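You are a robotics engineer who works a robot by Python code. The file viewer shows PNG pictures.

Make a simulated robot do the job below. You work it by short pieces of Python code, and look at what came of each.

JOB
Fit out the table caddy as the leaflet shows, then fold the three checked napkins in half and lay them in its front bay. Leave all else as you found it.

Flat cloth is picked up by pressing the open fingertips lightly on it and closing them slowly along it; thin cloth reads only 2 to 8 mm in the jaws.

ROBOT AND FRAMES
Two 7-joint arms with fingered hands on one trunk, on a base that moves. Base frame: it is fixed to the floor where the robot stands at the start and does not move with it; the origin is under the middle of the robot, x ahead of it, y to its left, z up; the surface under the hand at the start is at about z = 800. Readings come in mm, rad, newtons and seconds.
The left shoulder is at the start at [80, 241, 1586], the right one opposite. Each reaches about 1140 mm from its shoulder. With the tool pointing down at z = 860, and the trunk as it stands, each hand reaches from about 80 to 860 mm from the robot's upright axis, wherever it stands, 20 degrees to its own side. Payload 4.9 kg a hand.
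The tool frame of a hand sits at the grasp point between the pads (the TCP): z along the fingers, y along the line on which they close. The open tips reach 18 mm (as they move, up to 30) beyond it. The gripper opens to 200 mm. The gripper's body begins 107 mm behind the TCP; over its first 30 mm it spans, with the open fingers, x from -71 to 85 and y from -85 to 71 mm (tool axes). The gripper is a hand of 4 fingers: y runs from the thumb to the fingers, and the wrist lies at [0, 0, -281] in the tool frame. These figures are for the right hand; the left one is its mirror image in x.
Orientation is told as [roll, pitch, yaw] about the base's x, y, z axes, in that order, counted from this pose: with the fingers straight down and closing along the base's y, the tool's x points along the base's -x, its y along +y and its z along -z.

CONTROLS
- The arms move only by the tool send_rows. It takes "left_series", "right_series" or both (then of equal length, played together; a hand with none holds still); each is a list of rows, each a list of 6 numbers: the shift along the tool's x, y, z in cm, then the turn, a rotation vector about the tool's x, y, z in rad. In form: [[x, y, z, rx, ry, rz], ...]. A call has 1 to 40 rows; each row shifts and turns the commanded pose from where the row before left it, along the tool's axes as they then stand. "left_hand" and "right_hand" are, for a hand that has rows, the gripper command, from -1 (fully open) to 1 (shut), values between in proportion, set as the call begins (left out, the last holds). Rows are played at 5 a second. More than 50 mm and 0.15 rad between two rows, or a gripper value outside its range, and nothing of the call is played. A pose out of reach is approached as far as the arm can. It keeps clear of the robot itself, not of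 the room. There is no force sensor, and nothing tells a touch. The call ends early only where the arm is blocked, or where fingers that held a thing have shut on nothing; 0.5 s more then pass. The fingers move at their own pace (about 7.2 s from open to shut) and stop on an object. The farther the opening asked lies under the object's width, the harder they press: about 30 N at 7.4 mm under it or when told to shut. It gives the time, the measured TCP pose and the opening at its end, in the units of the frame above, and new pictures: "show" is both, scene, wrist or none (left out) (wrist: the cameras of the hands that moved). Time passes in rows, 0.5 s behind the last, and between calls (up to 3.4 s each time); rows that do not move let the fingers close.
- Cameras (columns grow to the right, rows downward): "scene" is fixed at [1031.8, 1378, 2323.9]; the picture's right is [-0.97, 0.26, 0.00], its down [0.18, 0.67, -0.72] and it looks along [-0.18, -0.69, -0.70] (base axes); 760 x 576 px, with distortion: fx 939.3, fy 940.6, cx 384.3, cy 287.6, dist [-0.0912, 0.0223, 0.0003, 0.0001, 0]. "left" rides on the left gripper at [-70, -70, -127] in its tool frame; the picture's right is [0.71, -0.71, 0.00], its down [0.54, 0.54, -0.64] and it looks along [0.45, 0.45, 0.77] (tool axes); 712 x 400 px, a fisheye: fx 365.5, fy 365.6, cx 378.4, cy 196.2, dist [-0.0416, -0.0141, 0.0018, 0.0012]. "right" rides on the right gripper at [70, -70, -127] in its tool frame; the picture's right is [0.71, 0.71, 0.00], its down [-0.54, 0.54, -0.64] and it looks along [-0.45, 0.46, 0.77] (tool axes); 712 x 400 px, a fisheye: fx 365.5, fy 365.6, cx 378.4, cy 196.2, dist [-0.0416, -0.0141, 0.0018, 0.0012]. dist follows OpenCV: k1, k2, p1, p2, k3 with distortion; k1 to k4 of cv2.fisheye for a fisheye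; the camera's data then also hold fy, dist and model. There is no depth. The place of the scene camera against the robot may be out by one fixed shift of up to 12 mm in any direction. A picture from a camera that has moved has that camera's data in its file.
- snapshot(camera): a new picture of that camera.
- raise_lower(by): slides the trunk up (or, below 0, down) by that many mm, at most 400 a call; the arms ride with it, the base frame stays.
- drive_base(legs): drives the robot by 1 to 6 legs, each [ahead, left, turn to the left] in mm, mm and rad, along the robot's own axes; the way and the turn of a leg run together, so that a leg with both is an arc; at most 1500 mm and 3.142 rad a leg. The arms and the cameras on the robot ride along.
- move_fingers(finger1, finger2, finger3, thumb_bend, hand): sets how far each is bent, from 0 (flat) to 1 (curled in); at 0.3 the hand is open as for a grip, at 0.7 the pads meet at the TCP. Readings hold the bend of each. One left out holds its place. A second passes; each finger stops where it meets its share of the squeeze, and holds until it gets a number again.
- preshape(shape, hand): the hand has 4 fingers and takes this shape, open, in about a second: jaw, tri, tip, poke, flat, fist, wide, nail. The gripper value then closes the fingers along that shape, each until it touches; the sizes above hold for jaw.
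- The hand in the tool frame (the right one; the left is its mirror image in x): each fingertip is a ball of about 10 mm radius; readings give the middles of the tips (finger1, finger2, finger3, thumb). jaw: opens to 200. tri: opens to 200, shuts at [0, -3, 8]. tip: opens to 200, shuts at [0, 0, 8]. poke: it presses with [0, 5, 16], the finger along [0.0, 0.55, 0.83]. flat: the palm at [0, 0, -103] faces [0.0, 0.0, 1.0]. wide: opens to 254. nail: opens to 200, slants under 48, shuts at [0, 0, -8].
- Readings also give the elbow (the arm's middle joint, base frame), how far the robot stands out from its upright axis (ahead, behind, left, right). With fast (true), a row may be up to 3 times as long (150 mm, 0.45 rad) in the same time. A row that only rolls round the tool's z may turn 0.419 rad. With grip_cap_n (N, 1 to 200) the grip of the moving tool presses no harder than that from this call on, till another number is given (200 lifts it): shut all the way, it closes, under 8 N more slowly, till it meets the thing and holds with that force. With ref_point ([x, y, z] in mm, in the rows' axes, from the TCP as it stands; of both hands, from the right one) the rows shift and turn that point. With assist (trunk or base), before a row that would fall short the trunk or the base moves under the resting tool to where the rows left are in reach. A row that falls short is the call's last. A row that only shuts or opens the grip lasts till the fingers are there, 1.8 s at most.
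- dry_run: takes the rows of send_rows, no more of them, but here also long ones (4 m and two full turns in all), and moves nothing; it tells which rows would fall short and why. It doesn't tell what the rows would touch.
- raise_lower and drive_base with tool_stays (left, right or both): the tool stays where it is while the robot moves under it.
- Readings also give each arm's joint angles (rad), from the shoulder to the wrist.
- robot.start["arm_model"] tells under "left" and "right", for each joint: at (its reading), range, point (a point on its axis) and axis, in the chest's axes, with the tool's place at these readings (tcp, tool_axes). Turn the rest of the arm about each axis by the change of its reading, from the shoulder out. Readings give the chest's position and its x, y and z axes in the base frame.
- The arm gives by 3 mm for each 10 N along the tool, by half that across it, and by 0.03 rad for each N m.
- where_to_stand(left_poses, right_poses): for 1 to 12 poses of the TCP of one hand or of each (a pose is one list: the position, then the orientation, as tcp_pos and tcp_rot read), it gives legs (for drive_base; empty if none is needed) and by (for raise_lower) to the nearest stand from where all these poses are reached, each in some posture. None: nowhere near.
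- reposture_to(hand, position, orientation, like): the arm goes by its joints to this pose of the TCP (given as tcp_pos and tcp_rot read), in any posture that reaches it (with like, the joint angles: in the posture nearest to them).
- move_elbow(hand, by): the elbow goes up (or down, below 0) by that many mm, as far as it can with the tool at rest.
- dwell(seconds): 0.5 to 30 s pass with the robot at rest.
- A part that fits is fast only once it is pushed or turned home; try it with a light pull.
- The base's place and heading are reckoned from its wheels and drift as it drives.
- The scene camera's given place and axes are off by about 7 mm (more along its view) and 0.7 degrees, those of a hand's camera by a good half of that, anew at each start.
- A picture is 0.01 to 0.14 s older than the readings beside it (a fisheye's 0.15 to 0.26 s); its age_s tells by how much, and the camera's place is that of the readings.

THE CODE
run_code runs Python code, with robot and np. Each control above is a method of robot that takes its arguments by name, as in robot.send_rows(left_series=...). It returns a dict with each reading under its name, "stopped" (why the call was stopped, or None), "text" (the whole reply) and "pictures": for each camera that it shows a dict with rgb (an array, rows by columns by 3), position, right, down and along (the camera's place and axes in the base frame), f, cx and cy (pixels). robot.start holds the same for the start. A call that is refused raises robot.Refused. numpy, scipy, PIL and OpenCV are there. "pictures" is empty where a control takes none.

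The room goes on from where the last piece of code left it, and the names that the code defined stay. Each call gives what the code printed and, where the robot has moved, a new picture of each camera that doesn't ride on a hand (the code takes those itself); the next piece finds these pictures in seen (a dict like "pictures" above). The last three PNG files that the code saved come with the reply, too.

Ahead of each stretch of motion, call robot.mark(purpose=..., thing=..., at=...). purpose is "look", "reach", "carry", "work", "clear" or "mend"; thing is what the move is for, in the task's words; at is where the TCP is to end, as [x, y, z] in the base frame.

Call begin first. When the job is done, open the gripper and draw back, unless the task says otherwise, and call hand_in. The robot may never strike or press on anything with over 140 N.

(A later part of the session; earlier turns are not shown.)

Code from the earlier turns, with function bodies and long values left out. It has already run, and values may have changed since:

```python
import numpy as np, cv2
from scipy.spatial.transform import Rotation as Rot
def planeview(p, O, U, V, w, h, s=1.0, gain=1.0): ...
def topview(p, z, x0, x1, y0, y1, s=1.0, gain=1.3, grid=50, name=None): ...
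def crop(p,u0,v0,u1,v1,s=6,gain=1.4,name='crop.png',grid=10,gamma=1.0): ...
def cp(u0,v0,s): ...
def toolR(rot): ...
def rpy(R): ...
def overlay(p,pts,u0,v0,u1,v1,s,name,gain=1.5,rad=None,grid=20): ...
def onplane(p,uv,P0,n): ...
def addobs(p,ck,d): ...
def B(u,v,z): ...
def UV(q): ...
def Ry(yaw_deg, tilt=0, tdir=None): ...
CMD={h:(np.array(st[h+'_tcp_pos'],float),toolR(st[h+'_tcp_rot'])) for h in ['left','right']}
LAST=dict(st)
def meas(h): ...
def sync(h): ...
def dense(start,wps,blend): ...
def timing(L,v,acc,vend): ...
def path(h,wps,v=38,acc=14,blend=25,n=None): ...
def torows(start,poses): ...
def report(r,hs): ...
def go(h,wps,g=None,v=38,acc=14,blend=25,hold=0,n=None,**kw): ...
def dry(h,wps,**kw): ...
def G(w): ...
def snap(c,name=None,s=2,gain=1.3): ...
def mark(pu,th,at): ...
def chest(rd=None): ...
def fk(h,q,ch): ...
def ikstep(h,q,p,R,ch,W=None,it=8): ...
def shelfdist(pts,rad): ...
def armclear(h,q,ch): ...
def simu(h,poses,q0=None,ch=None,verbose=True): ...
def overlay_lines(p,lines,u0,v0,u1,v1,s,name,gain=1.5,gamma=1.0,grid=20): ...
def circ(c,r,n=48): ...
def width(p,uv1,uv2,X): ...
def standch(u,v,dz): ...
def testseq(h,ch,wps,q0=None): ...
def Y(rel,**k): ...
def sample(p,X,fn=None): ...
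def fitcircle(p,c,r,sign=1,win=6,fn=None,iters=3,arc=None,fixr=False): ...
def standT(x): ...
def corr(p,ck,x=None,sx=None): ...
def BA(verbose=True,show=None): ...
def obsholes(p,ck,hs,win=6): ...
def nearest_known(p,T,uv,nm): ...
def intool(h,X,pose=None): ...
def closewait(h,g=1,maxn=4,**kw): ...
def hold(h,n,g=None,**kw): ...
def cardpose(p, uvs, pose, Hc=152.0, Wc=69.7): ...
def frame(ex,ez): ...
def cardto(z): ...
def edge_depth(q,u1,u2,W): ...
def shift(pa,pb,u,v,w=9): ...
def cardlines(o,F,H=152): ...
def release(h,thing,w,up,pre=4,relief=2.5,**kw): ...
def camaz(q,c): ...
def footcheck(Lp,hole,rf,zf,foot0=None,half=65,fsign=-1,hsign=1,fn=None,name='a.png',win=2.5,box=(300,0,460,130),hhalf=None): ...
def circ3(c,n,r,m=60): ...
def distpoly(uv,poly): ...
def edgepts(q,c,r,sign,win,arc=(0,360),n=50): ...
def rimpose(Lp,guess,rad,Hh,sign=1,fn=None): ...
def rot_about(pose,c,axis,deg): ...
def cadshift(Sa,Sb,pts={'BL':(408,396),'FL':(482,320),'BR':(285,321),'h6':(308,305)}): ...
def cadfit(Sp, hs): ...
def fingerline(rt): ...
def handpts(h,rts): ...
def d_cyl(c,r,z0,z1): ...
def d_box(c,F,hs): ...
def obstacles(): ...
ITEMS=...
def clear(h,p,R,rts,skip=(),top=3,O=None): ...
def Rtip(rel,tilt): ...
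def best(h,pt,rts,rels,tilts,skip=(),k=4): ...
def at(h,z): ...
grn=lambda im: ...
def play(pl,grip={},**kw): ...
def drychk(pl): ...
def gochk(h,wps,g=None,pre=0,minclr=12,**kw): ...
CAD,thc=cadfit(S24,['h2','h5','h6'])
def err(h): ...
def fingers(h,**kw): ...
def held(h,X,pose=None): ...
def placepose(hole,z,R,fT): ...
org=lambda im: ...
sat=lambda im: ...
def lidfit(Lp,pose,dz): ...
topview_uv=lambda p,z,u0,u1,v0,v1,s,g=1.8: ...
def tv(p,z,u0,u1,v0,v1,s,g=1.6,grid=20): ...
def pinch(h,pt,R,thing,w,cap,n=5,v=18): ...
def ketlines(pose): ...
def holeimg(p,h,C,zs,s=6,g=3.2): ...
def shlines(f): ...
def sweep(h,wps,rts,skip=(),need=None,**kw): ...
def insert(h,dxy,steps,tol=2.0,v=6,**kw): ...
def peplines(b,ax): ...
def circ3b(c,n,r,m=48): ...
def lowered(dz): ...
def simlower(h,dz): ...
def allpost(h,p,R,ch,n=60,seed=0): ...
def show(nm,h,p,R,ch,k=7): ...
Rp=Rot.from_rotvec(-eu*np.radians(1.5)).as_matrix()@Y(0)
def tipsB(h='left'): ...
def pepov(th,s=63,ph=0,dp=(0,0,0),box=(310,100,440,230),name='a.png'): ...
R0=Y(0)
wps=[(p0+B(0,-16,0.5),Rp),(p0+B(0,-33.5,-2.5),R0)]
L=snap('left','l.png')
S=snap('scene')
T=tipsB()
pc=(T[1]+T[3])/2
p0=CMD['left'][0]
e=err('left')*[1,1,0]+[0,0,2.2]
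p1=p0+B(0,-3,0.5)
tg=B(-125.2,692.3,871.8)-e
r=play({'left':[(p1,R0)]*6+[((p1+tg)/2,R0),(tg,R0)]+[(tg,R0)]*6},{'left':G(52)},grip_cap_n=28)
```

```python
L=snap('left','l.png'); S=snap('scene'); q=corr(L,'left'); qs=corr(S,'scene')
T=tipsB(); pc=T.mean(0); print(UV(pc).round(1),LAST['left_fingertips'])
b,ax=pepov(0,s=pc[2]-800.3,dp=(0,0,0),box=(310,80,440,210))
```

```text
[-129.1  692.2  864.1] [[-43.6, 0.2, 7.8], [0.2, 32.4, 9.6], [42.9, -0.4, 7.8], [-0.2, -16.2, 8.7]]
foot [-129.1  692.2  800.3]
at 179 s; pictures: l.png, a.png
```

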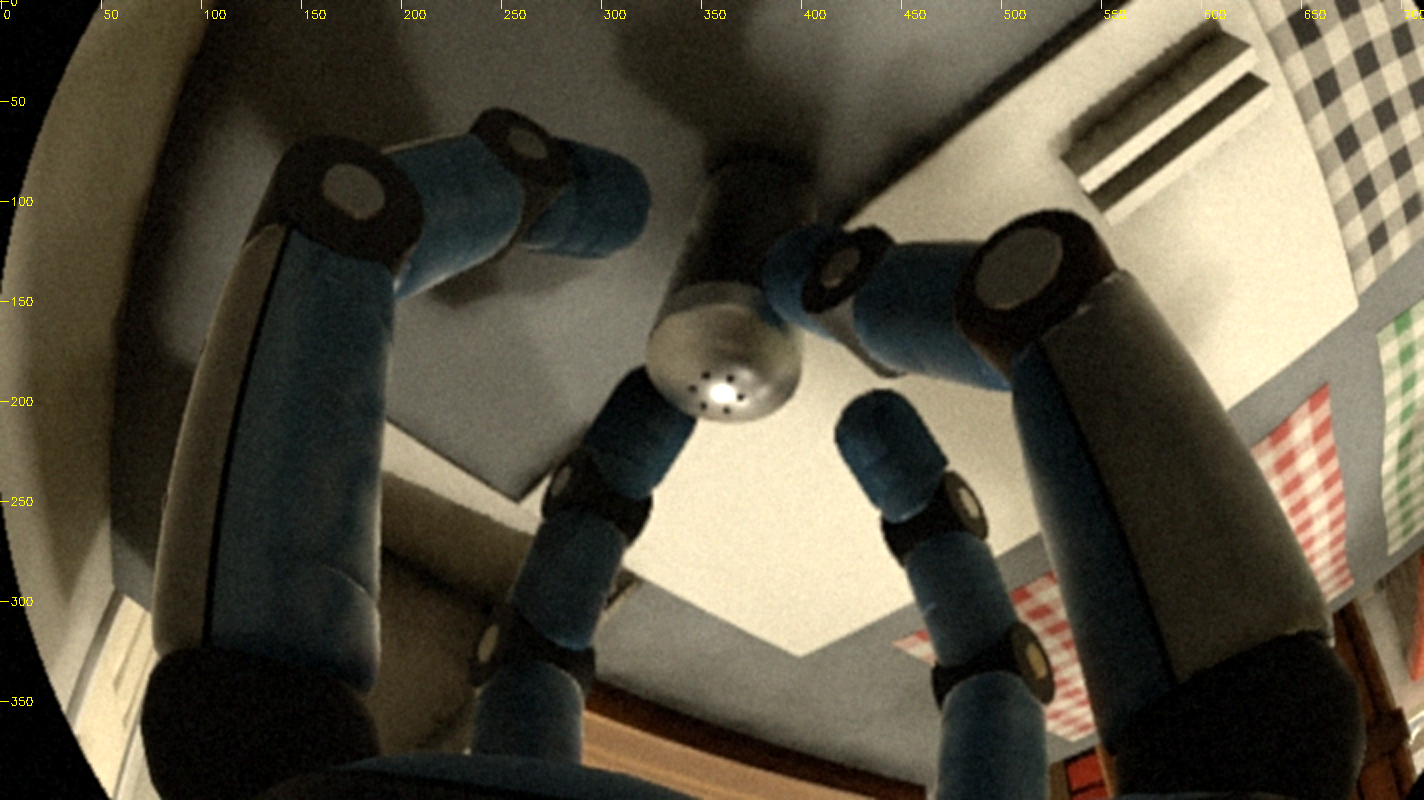

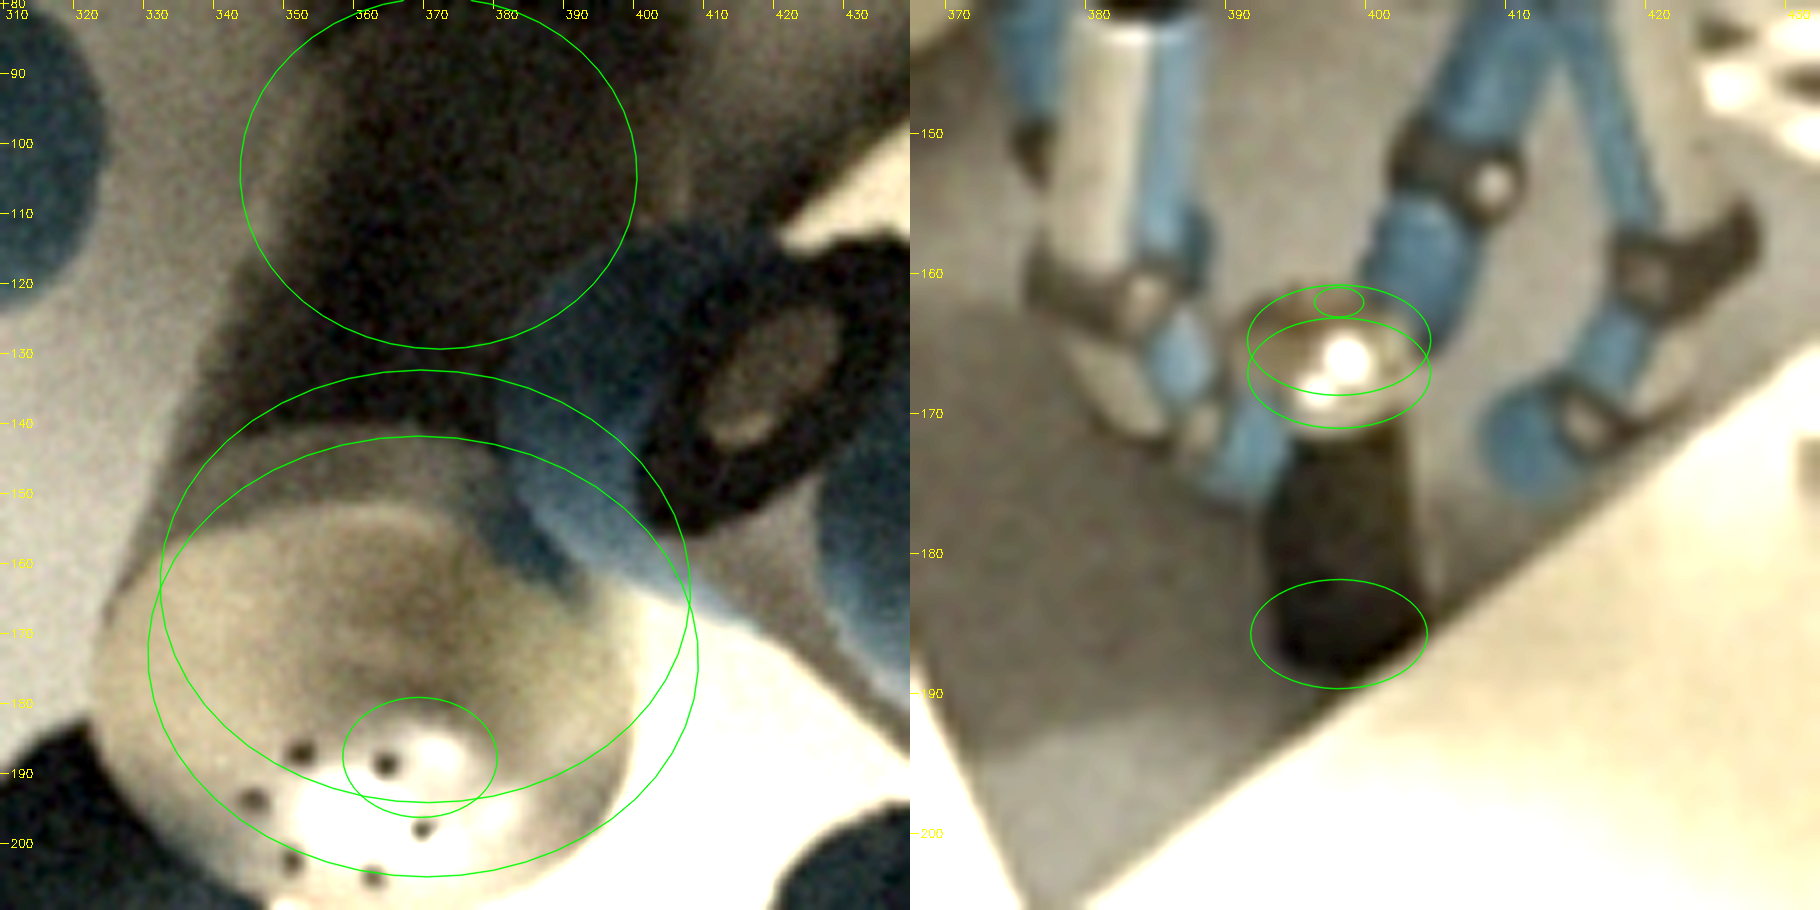

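```python
r=hold('left',4,G(58)); print(r['left_fingertips'])
```

```text
left t 181.3 uvz [-125.3  692.1  872. ] rpy [ -0.1  -0.1 -54.6] err [ 0.5 -0.2  2.4] 0.2 w 61.0 bend [0.58, 0.58, 0.58, 0.58] elbow [ -59.  298. 1277.] q [-1.05  1.18  1.73  1.24 -1.23 -1.3   1.29]
[[-40.1, -0.2, 8.5], [0.0, 39.5, 7.9], [39.9, 0.2, 7.9], [0.1, -38.5, 7.8]]
at 181 s; pictures: scene
```

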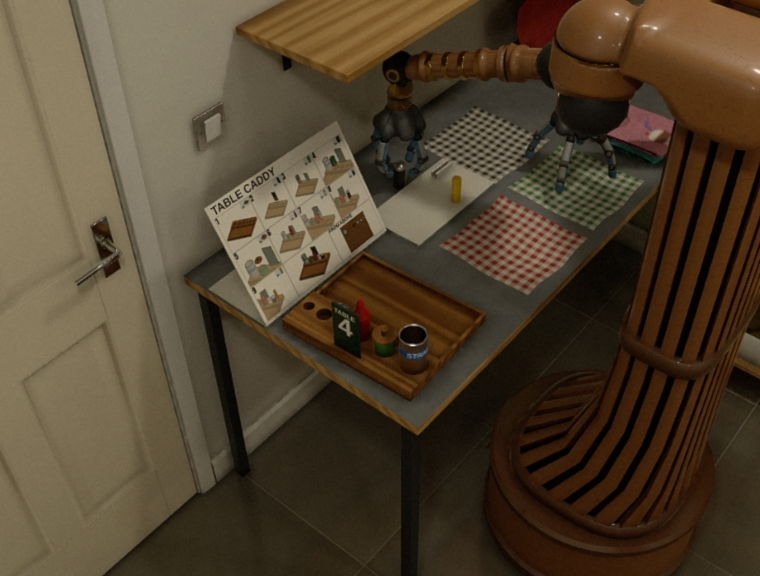

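```python
L=snap('left','l.png'); S=snap('scene'); q=corr(L,'left'); qs=corr(S,'scene')
T=tipsB(); pc=meas('left')[0]-[0,0,8]; print(UV(pc).round(1),LAST['left_fingertips'])
b,ax=pepov(0,s=pc[2]-800.3,dp=(0,0,0),box=(310,70,440,200))
```

```text
[-125.3  692.1  864. ] [[-40.1, -0.2, 8.5], [0.0, 39.5, 7.9], [39.9, 0.2, 7.9], [0.1, -38.5, 7.8]]
foot [-125.3  692.1  800.3]
at 181 s; pictures: l.png, a.png
```

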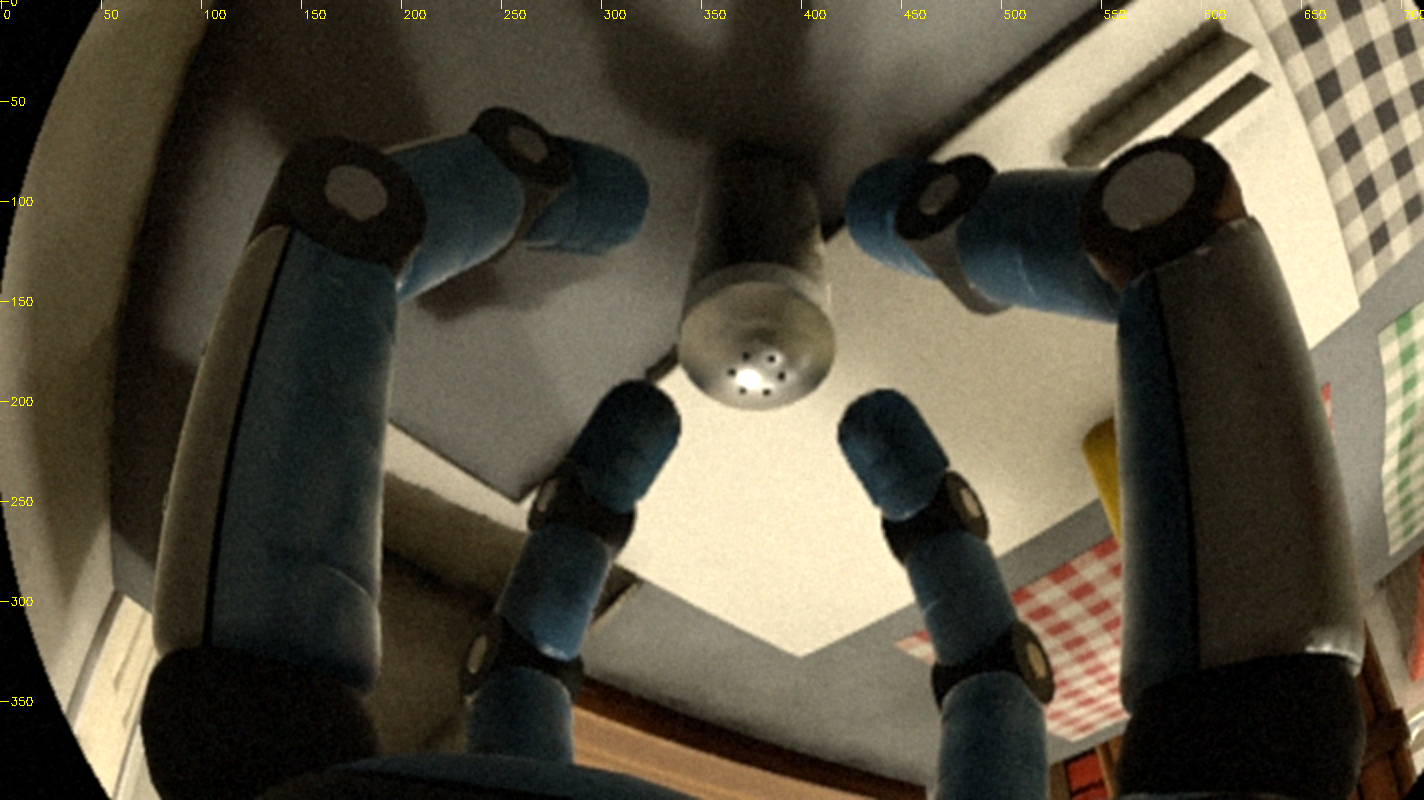

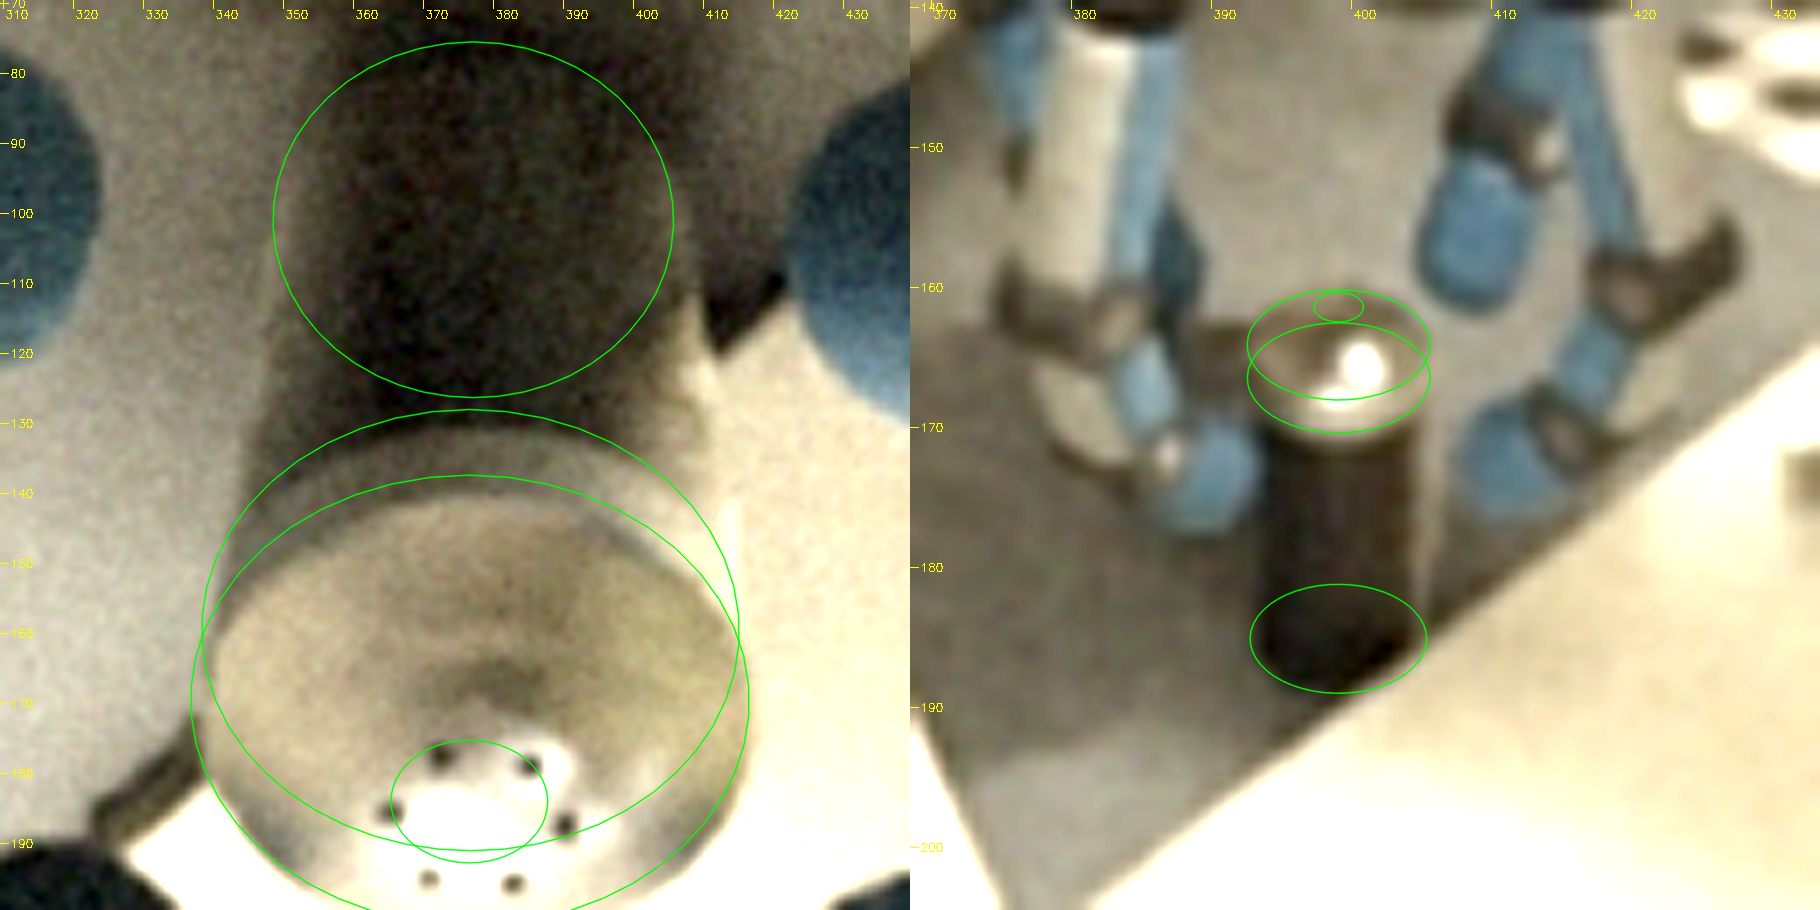

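```python
tg=CMD['left'][0]+B(-0.4,-0.9,0)
mark('reach','pepper shaker',tg)
r=play({'left':[(tg,R0)]*6},{'left':1},grip_cap_n=14); print(r['left_fingertips'])
```

```text
left t 184.0 uvz [-125.3  691.1  871.8] rpy [ -0.1  -0.1 -54.6] err [ 0.9 -0.3  2.2] 0.2 w 30.6 bend [0.65, 0.65, 0.65, 0.63] elbow [ -58.  297. 1277.] q [-1.05  1.18  1.73  1.24 -1.23 -1.3   1.29]
[[-23.6, -0.3, 8.2], [-0.1, 21.8, 8.5], [23.7, -0.4, 7.1], [0.2, -24.0, 7.4]]
at 184 s; pictures: scene
```

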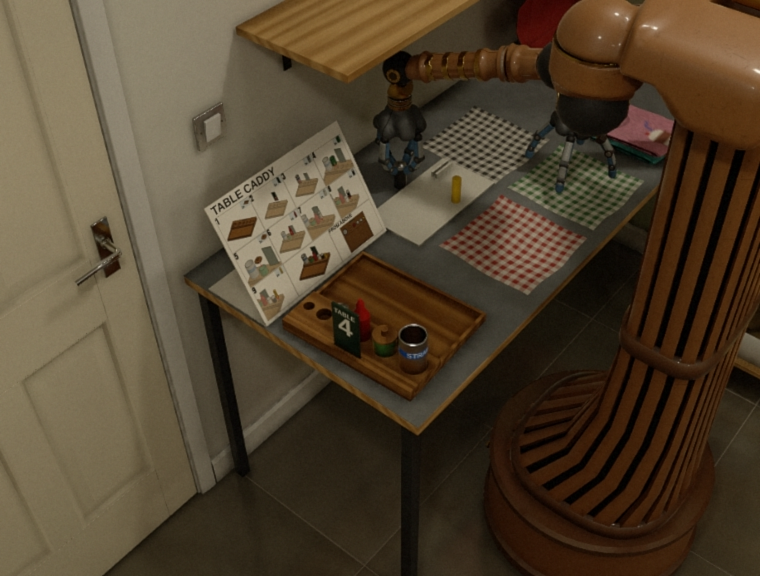

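```python
L=snap('left','l.png'); S=snap('scene'); q=corr(L,'left'); qs=corr(S,'scene')
T=tipsB(); pc=meas('left')[0]-[0,0,8]; print(UV(pc).round(1),LAST['left_fingertips'])
b,ax=pepov(0,s=pc[2]-800.3,dp=(0,0,0),box=(310,70,440,200))
```

```text
[-125.3  691.1  863.8] [[-23.6, -0.3, 8.2], [-0.1, 21.8, 8.5], [23.7, -0.4, 7.1], [0.2, -24.0, 7.4]]
foot [-125.3  691.1  800.3]
at 184 s; pictures: l.png, a.png
```

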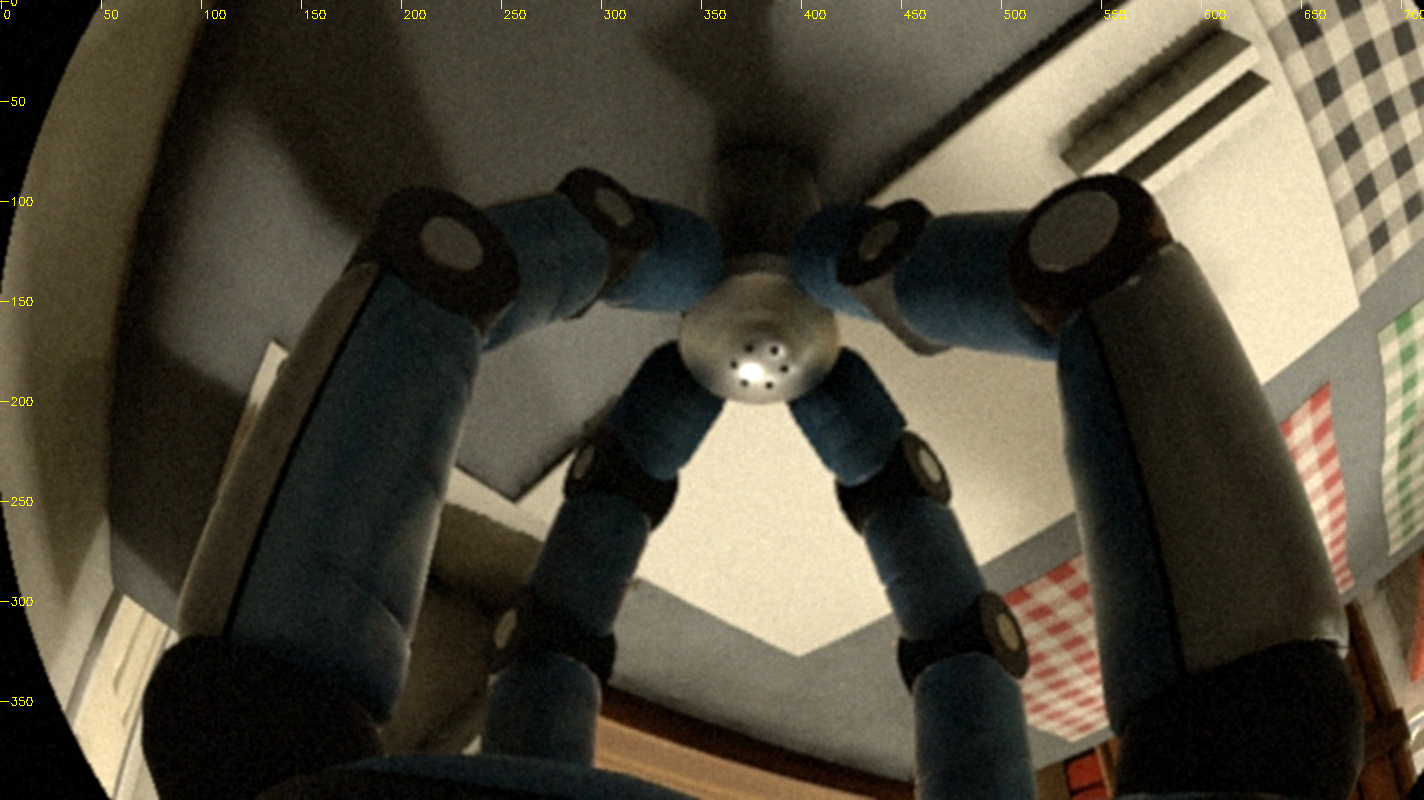

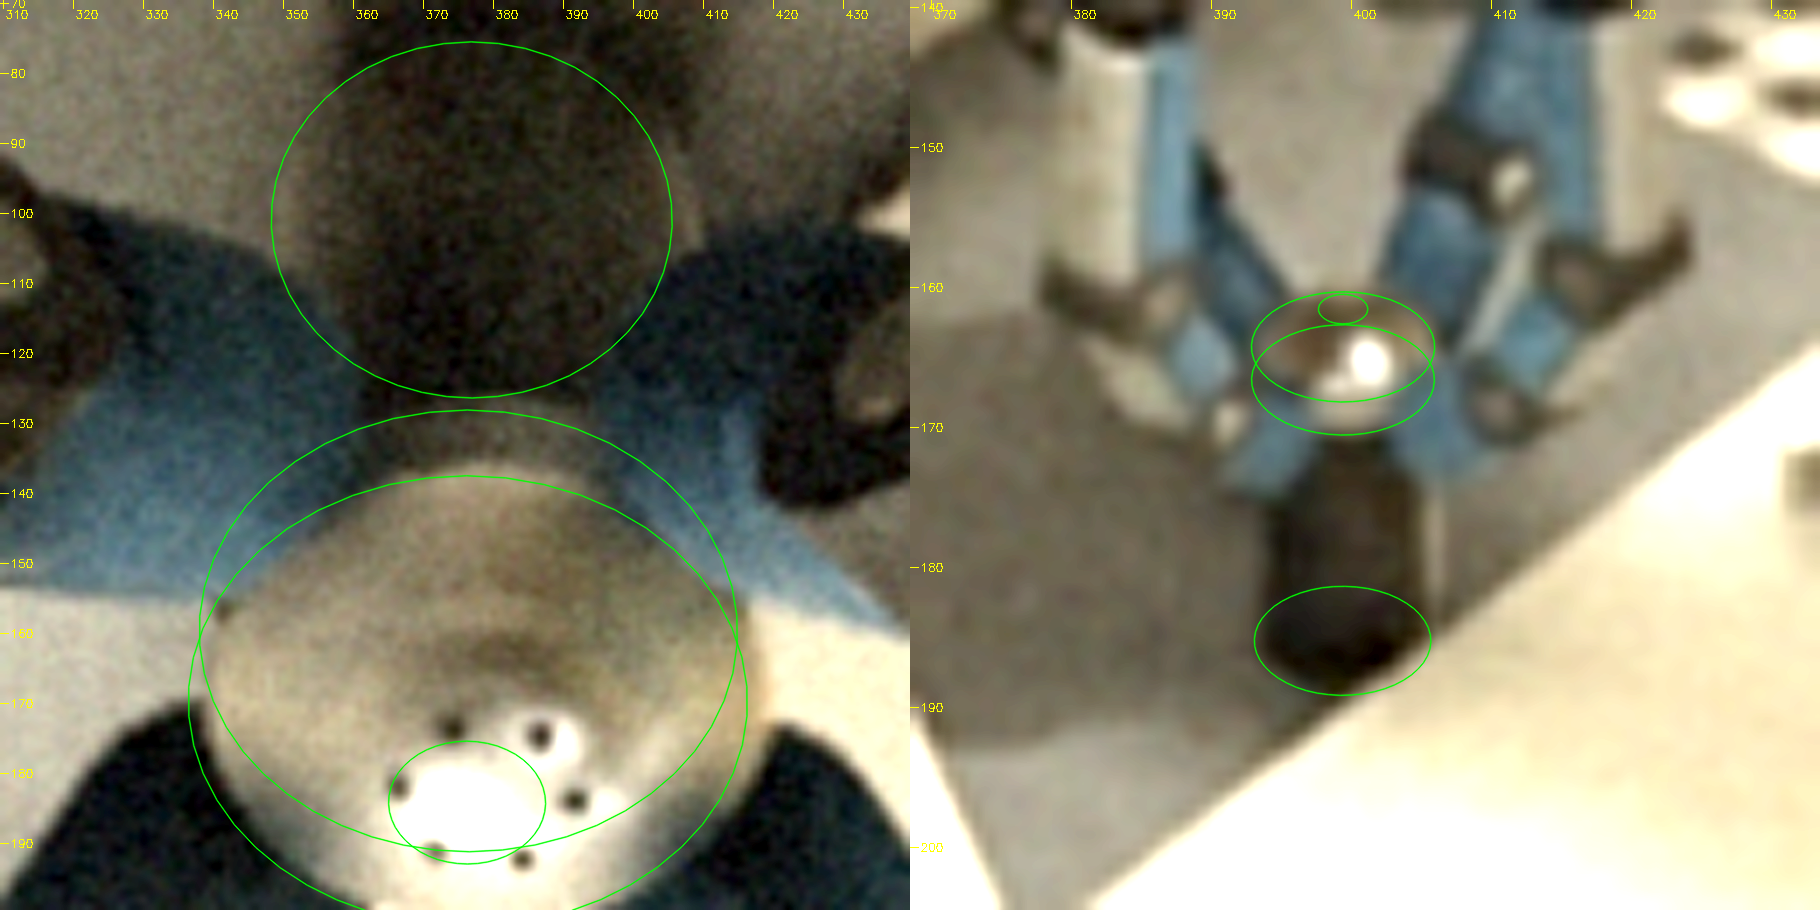

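```python
fT=held('left',B(-125.0,690.8,800.3)); print(fT.round(1))
Rm=meas('left')[1]; Rz=Rot.from_euler('z',-43,degrees=True).as_matrix(); Rh=Rz@CMD['left'][1]
pe=placepose('h5',836.5,Rz@Rm,fT)-[0,0,1.5]
p0=CMD['left'][0]
wps=[(p0+[0,0,38],R0),(B(-195,590,918),Y(-12)),(B(-260,500,920),Y(-25)),(B(-520,500,920),Rh),(pe+B(12,0,8),Rh),(pe,Rh)]
sweep('left',wps,[24]*4,need=5,blend=40)
mark('carry','pepper shaker',pe)
r=gochk('left',wps,blend=40,v=36); print(r['left_fingertips'])
```

```text
[ 0.4 -0.2 71.5]
sweep min ((16.4, 'card', 'f3'), [-618.0, 507.0, 906.0])
sim rows 21 clr 30 err 0.0
left t 188.5 uvz [-617.4  506.9  907.1] rpy [ -0.1  -0.3 -97.6] err [ 0.8 -0.3  0.6] 0.34 w 30.0 bend [0.65, 0.65, 0.64, 0.63] elbow [-239.  343. 1148.] q [-0.62  0.82  1.65  1.9  -0.82 -1.74 -0.43]
[[-23.6, -0.3, 8.2], [-0.1, 21.8, 8.5], [23.7, -0.1, 8.7], [0.2, -24.0, 7.4]]
at 189 s; pictures: scene
```

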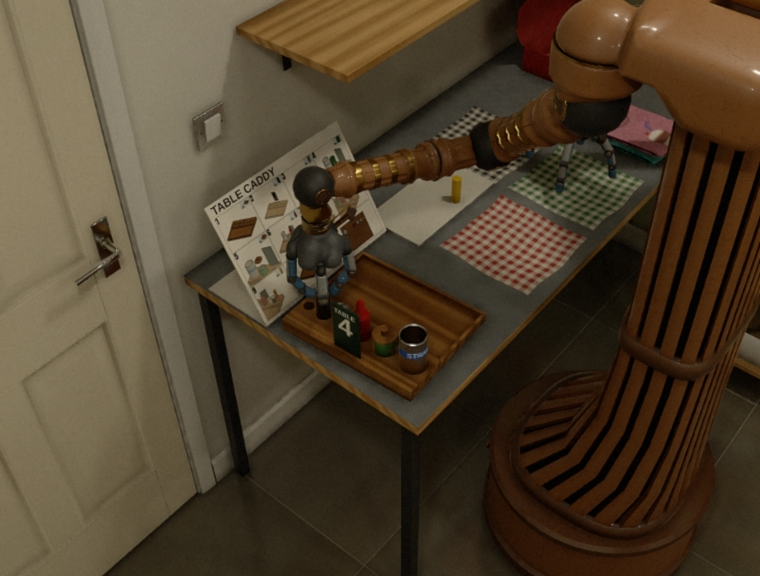

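```python
L=snap('left','l.png'); p,R=meas('left'); f0=p+R@fT; print('pred foot',UV(f0).round(1))
ch_,cf=footcheck(L,'h5',16.4,f0[2],f0,half=55,fsign=1,box=(310,20,450,150))
crop(L,310,20,450,150,7,2.6,'b.png',10,0.75);
```

```text
pred foot [-617.2  506.6  835.6]
hole [-618.3  505.6  830.9] vs model [-0.2 -1.1  0. ] 0.17 foot [-614.7  505.6  835.6] 0.2 need [-3.6  0.  -4.7]
at 189 s; pictures: l.png, a.png, b.png
```

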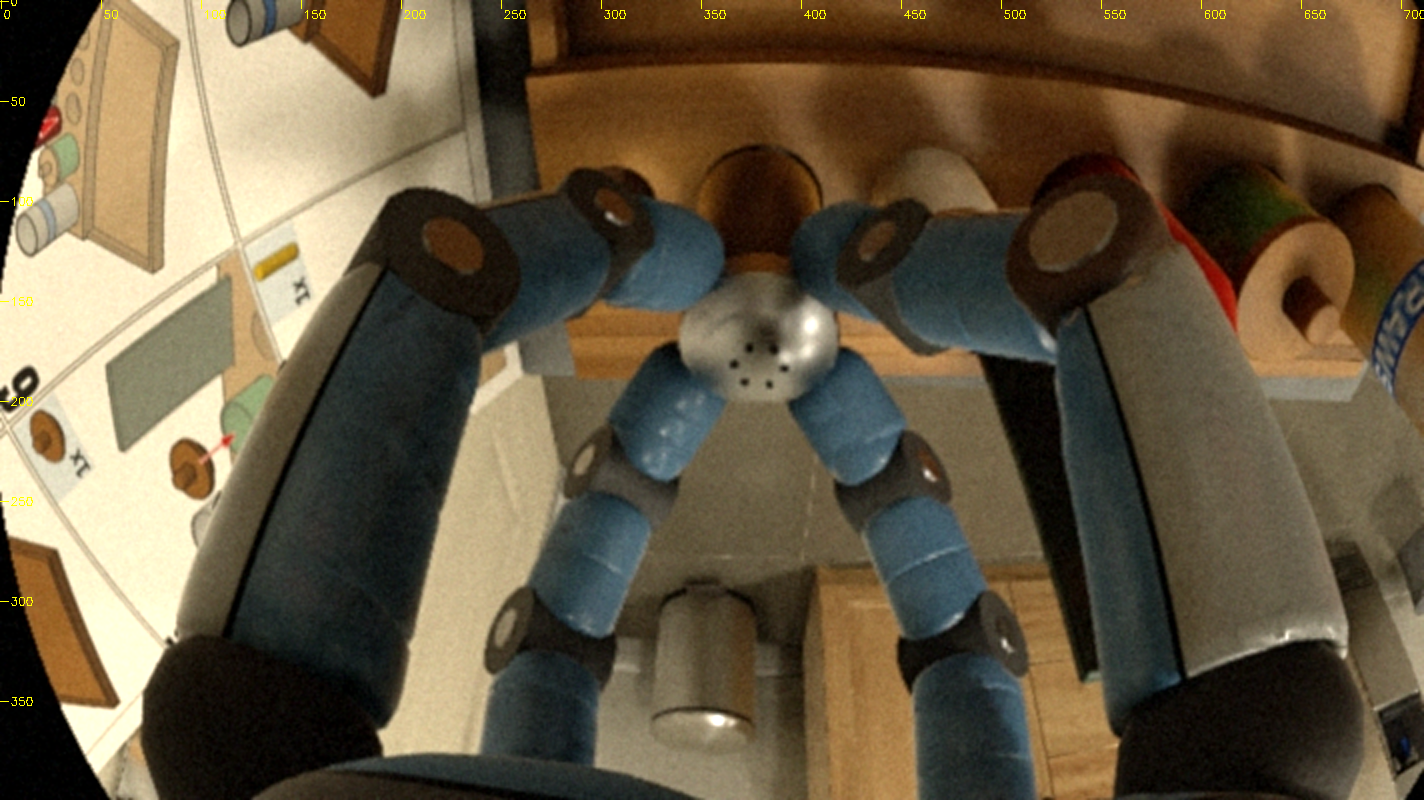

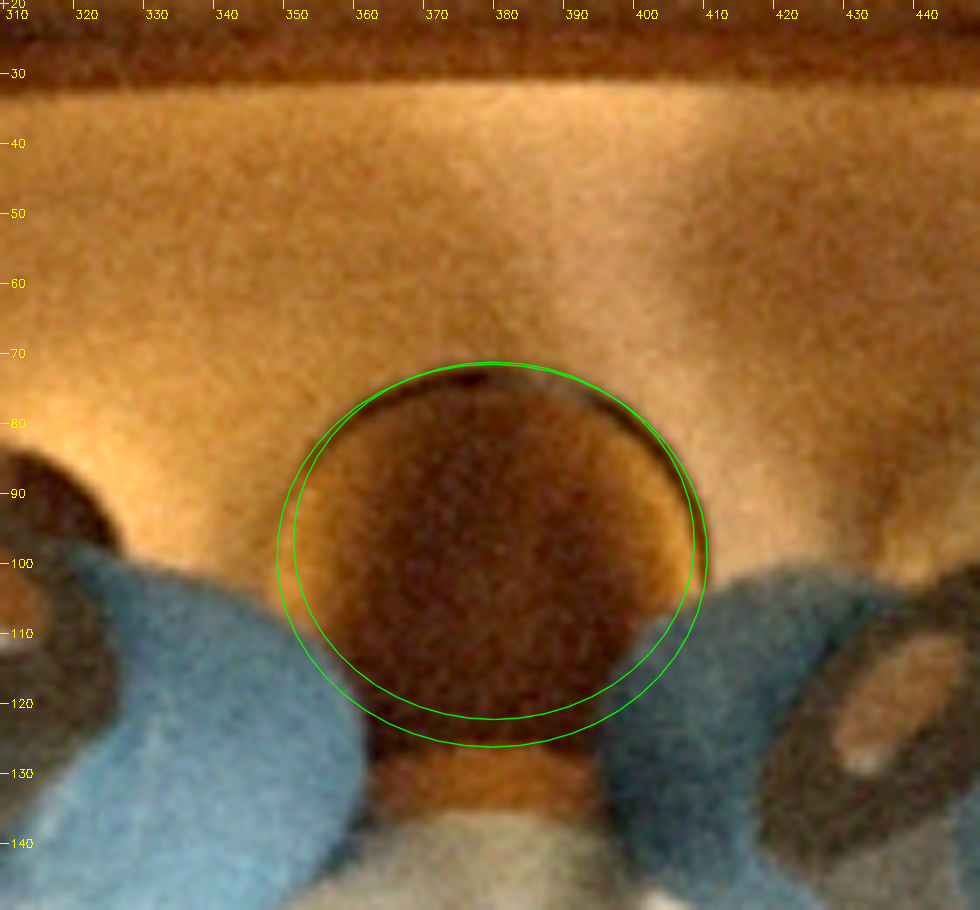

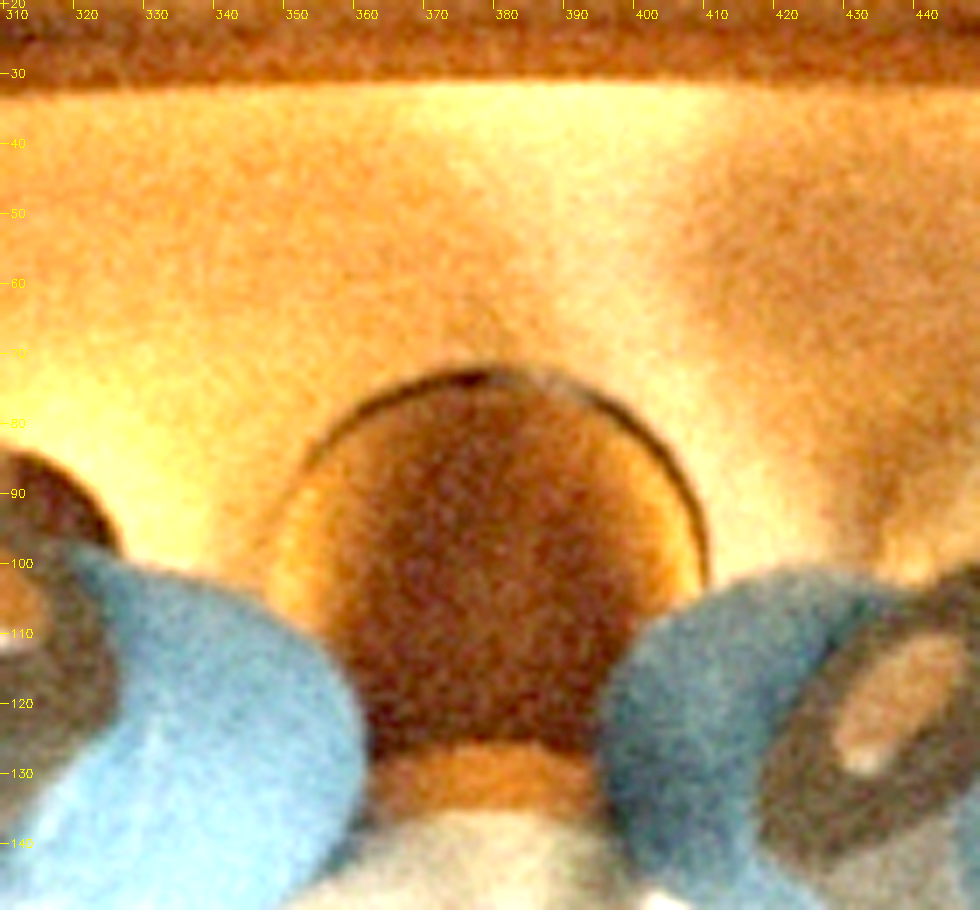

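```python
ch_,cf=footcheck(L,'h5',16.6,f0[2],f0,half=70,fsign=-1,box=(310,20,450,150),win=2.0)
q=corr(L,'left')
g=cv2.GaussianBlur(L['rgb'].astype(float).sum(2),(0,0),0.5)
print(g[68:82,374:379].mean(1).round()); print(g[94:98,403:416].mean(0).round()); print(g[82:85,350:362].mean(0).round())
```

```text
hole [-618.3  505.6  830.9] vs model [-0.2 -1.1  0. ] 0.19 foot [-617.2  505.9  835.6] 0.02 need [-1.1 -0.2 -4.7]
[117. 124. 130. 112.  76.  34.  22.  38.  56.  58.  48.  44.  44.  45.]
[117. 133. 154. 170. 167. 122.  80.  87. 153. 196. 205. 203. 205.]
[148. 155. 155. 133. 108.  96.  88.  76.  87.  97. 103.  99.]
at 189 s; pictures: a.png
```

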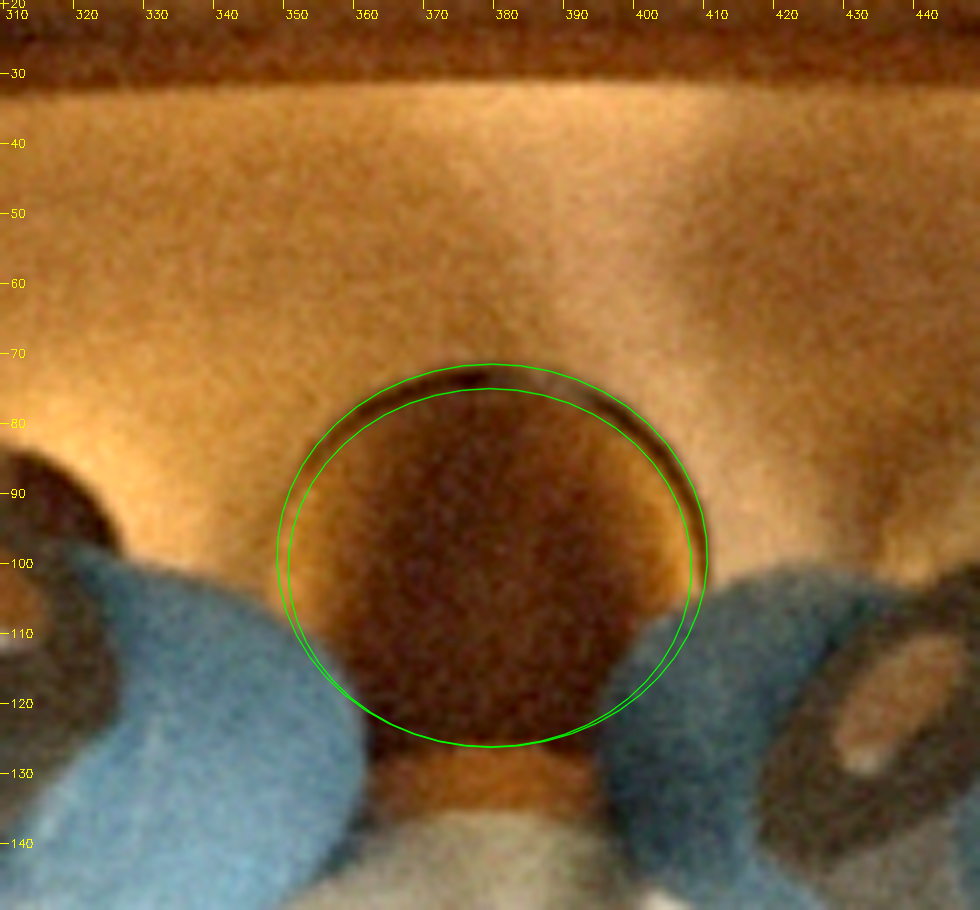

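```python
d=B(-1.2,-0.6,0)
mark('carry','pepper shaker',CMD['left'][0]+d-[0,0,27.5])
ok=insert('left',d,[11,27.8],tol=1.5); print(ok)
L=snap('left','l.png')
```

```text
left t 189.5 uvz [-619.   505.7  895.4] rpy [  0.1  -0.2 -97.5] err [ 0.4 -0.9 -0.1] 0.28 w 29.8 bend [0.65, 0.65, 0.64, 0.63] elbow [-240.  340. 1143.] q [-0.62  0.81  1.66  1.88 -0.81 -1.72 -0.42]
  step 11 dz err -0.7 [[-23.6, -0.3, 8.2], [-0.1, 21.8, 8.5], [23.7, -0.1, 8.7], [0.2, -24.0, 7.4]]
left t 190.7 uvz [-618.   506.1  881.7] rpy [  0.1  -0.2 -97.6] err [ 1.4 -0.5  3. ] 0.25 w 30.0 bend [0.65, 0.65, 0.64, 0.63] elbow [-240.  335. 1139.] q [-0.63  0.79  1.68  1.86 -0.79 -1.7  -0.4 ]
  step 27.8 dz err 2.4 [[-23.6, -0.3, 8.2], [-0.1, 21.8, 8.5], [23.7, -0.1, 8.7], [0.2, -24.0, 7.4]]
False
at 191 s; pictures: scene, l.png
```

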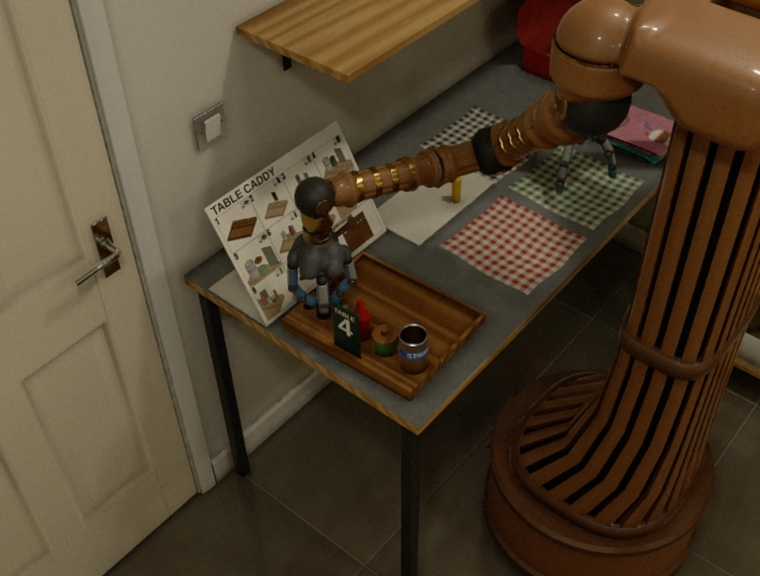

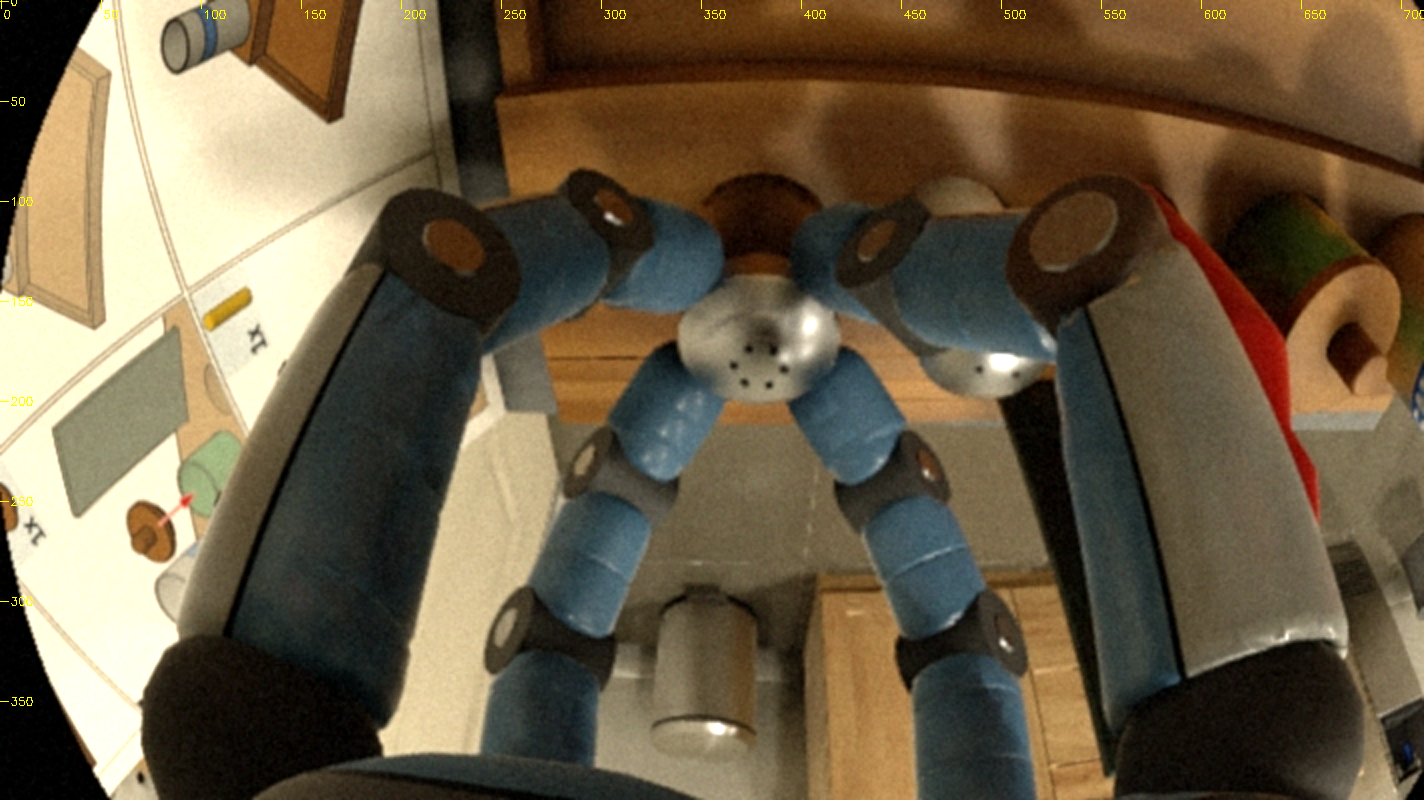

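```python
ITEMS['pep']=(CAD['h5'],17,879); ITEMS['pepdome']=(CAD['h5'],11,888)
for zt in (874.5,877):
  for rt in (19,25):
    print('zt',zt,'rt',rt); best('left',at('h6',zt),[rt]*4,range(-54,-30,3),[-6,-3,0,3,6],skip=('must',),k=2)
    print('   upright',clear('left',at('h6',zt+8),Y(-42.5),[rt]*4,('must',),3))
```

```text
zt 874.5 rt 19
(-42, 6, [(3.4, 'pep', 'f3'), (7.9, 'pepdome', 'f3'), (31.3, 'block', 'f1')])
(-42, 3, [(2.8, 'pep', 'f3'), (7.9, 'pepdome', 'f3'), (32.3, 'block', 'f1')])
   upright [(2.6, 'pep', 'f3'), (8.2, 'pepdome', 'f3'), (33.3, 'block', 'f1')]
zt 874.5 rt 25
(-42, 6, [(3.6, 'pep', 'f3'), (8.1, 'pepdome', 'f3'), (30.7, 'block', 'f1')])
(-42, 3, [(3.1, 'pep', 'f3'), (8.1, 'pepdome', 'f3'), (32.0, 'block', 'f1')])
   upright [(2.9, 'pep', 'f3'), (8.5, 'pepdome', 'f3'), (33.3, 'block', 'f1')]
zt 877 rt 19
(-42, 6, [(4.4, 'pep', 'th'), (8.0, 'pepdome', 'f3'), (33.8, 'block', 'f1')])
(-42, 3, [(3.8, 'pep', 'f3'), (7.9, 'pepdome', 'f3'), (34.8, 'block', 'f1')])
   upright [(3.3, 'pep', 'f3'), (8.2, 'pepdome', 'f3'), (35.8, 'block', 'f1')]
zt 877 rt 25
(-42, 6, [(4.0, 'pep', 'f3'), (8.1, 'pepdome', 'f3'), (33.2, 'block', 'f1')])
(-42, 3, [(3.7, 'pep', 'f3'), (8.1, 'pepdome', 'f3'), (34.5, 'block', 'f1')])
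   upright [(3.7, 'pep', 'f3'), (8.5, 'pepdome', 'f3'), (35.8, 'block', 'f1')]
at 191 s; pictures: none, as the robot has not moved
```

```python
pc,Rc=CMD['left']; p1=pc+[0,0,2.5]
mark('clear','pepper shaker',p1+[0,0,40])
keep=CMD['left']; CMD['left']=(p1,Rc); ps=[(p1,Rc)]*4+path('left',[(p1+[0,0,40],Rc)],v=20); CMD['left']=keep
r=play({'left':ps},{'left':G(44)},grip_cap_n=28); print(r['left_fingertips'])
Lrel=snap('left','l.png')
Rm_=Y(-42.5)
wps=[(B(-520,495,926),Rm_),(B(-250,505,926),Rm_),(B(-91.8,534.1,912),Rm_)]
sweep('left',wps,[32]*4,need=5,blend=40)
mark('reach','mustard',wps[-1][0])
r=gochk('left',wps,blend=40)
```

```text
left t 192.6 uvz [-618.4  505.9  921.6] rpy [  0.1  -0.2 -97.6] err [ 1.  -0.7  0.4] 0.25 w 44.2 bend [0.61, 0.61, 0.61, 0.61] elbow [-238.  347. 1152.] q [-0.62  0.83  1.63  1.92 -0.84 -1.76 -0.44]
[[-32.2, -0.4, 7.6], [0.8, 32.1, 8.2], [31.9, 0.2, 8.0], [-0.2, -31.8, 7.6]]
sweep min ((14.0, 'card', 'f3'), [-613.0, 506.0, 922.0])
sim rows 18 clr 62 err 0.0
left t 196.7 uvz [-90.8 533.3 913.3] rpy [  0.   -0.1 -97.1] err [ 1.  -0.8  1.3] 0.15 w 44.2 bend [0.61, 0.61, 0.61, 0.61] elbow [   3.  131. 1256.] q [-1.49  1.13  1.77  1.74 -1.09 -1.47  0.5 ]
at 197 s; pictures: scene, l.png
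```

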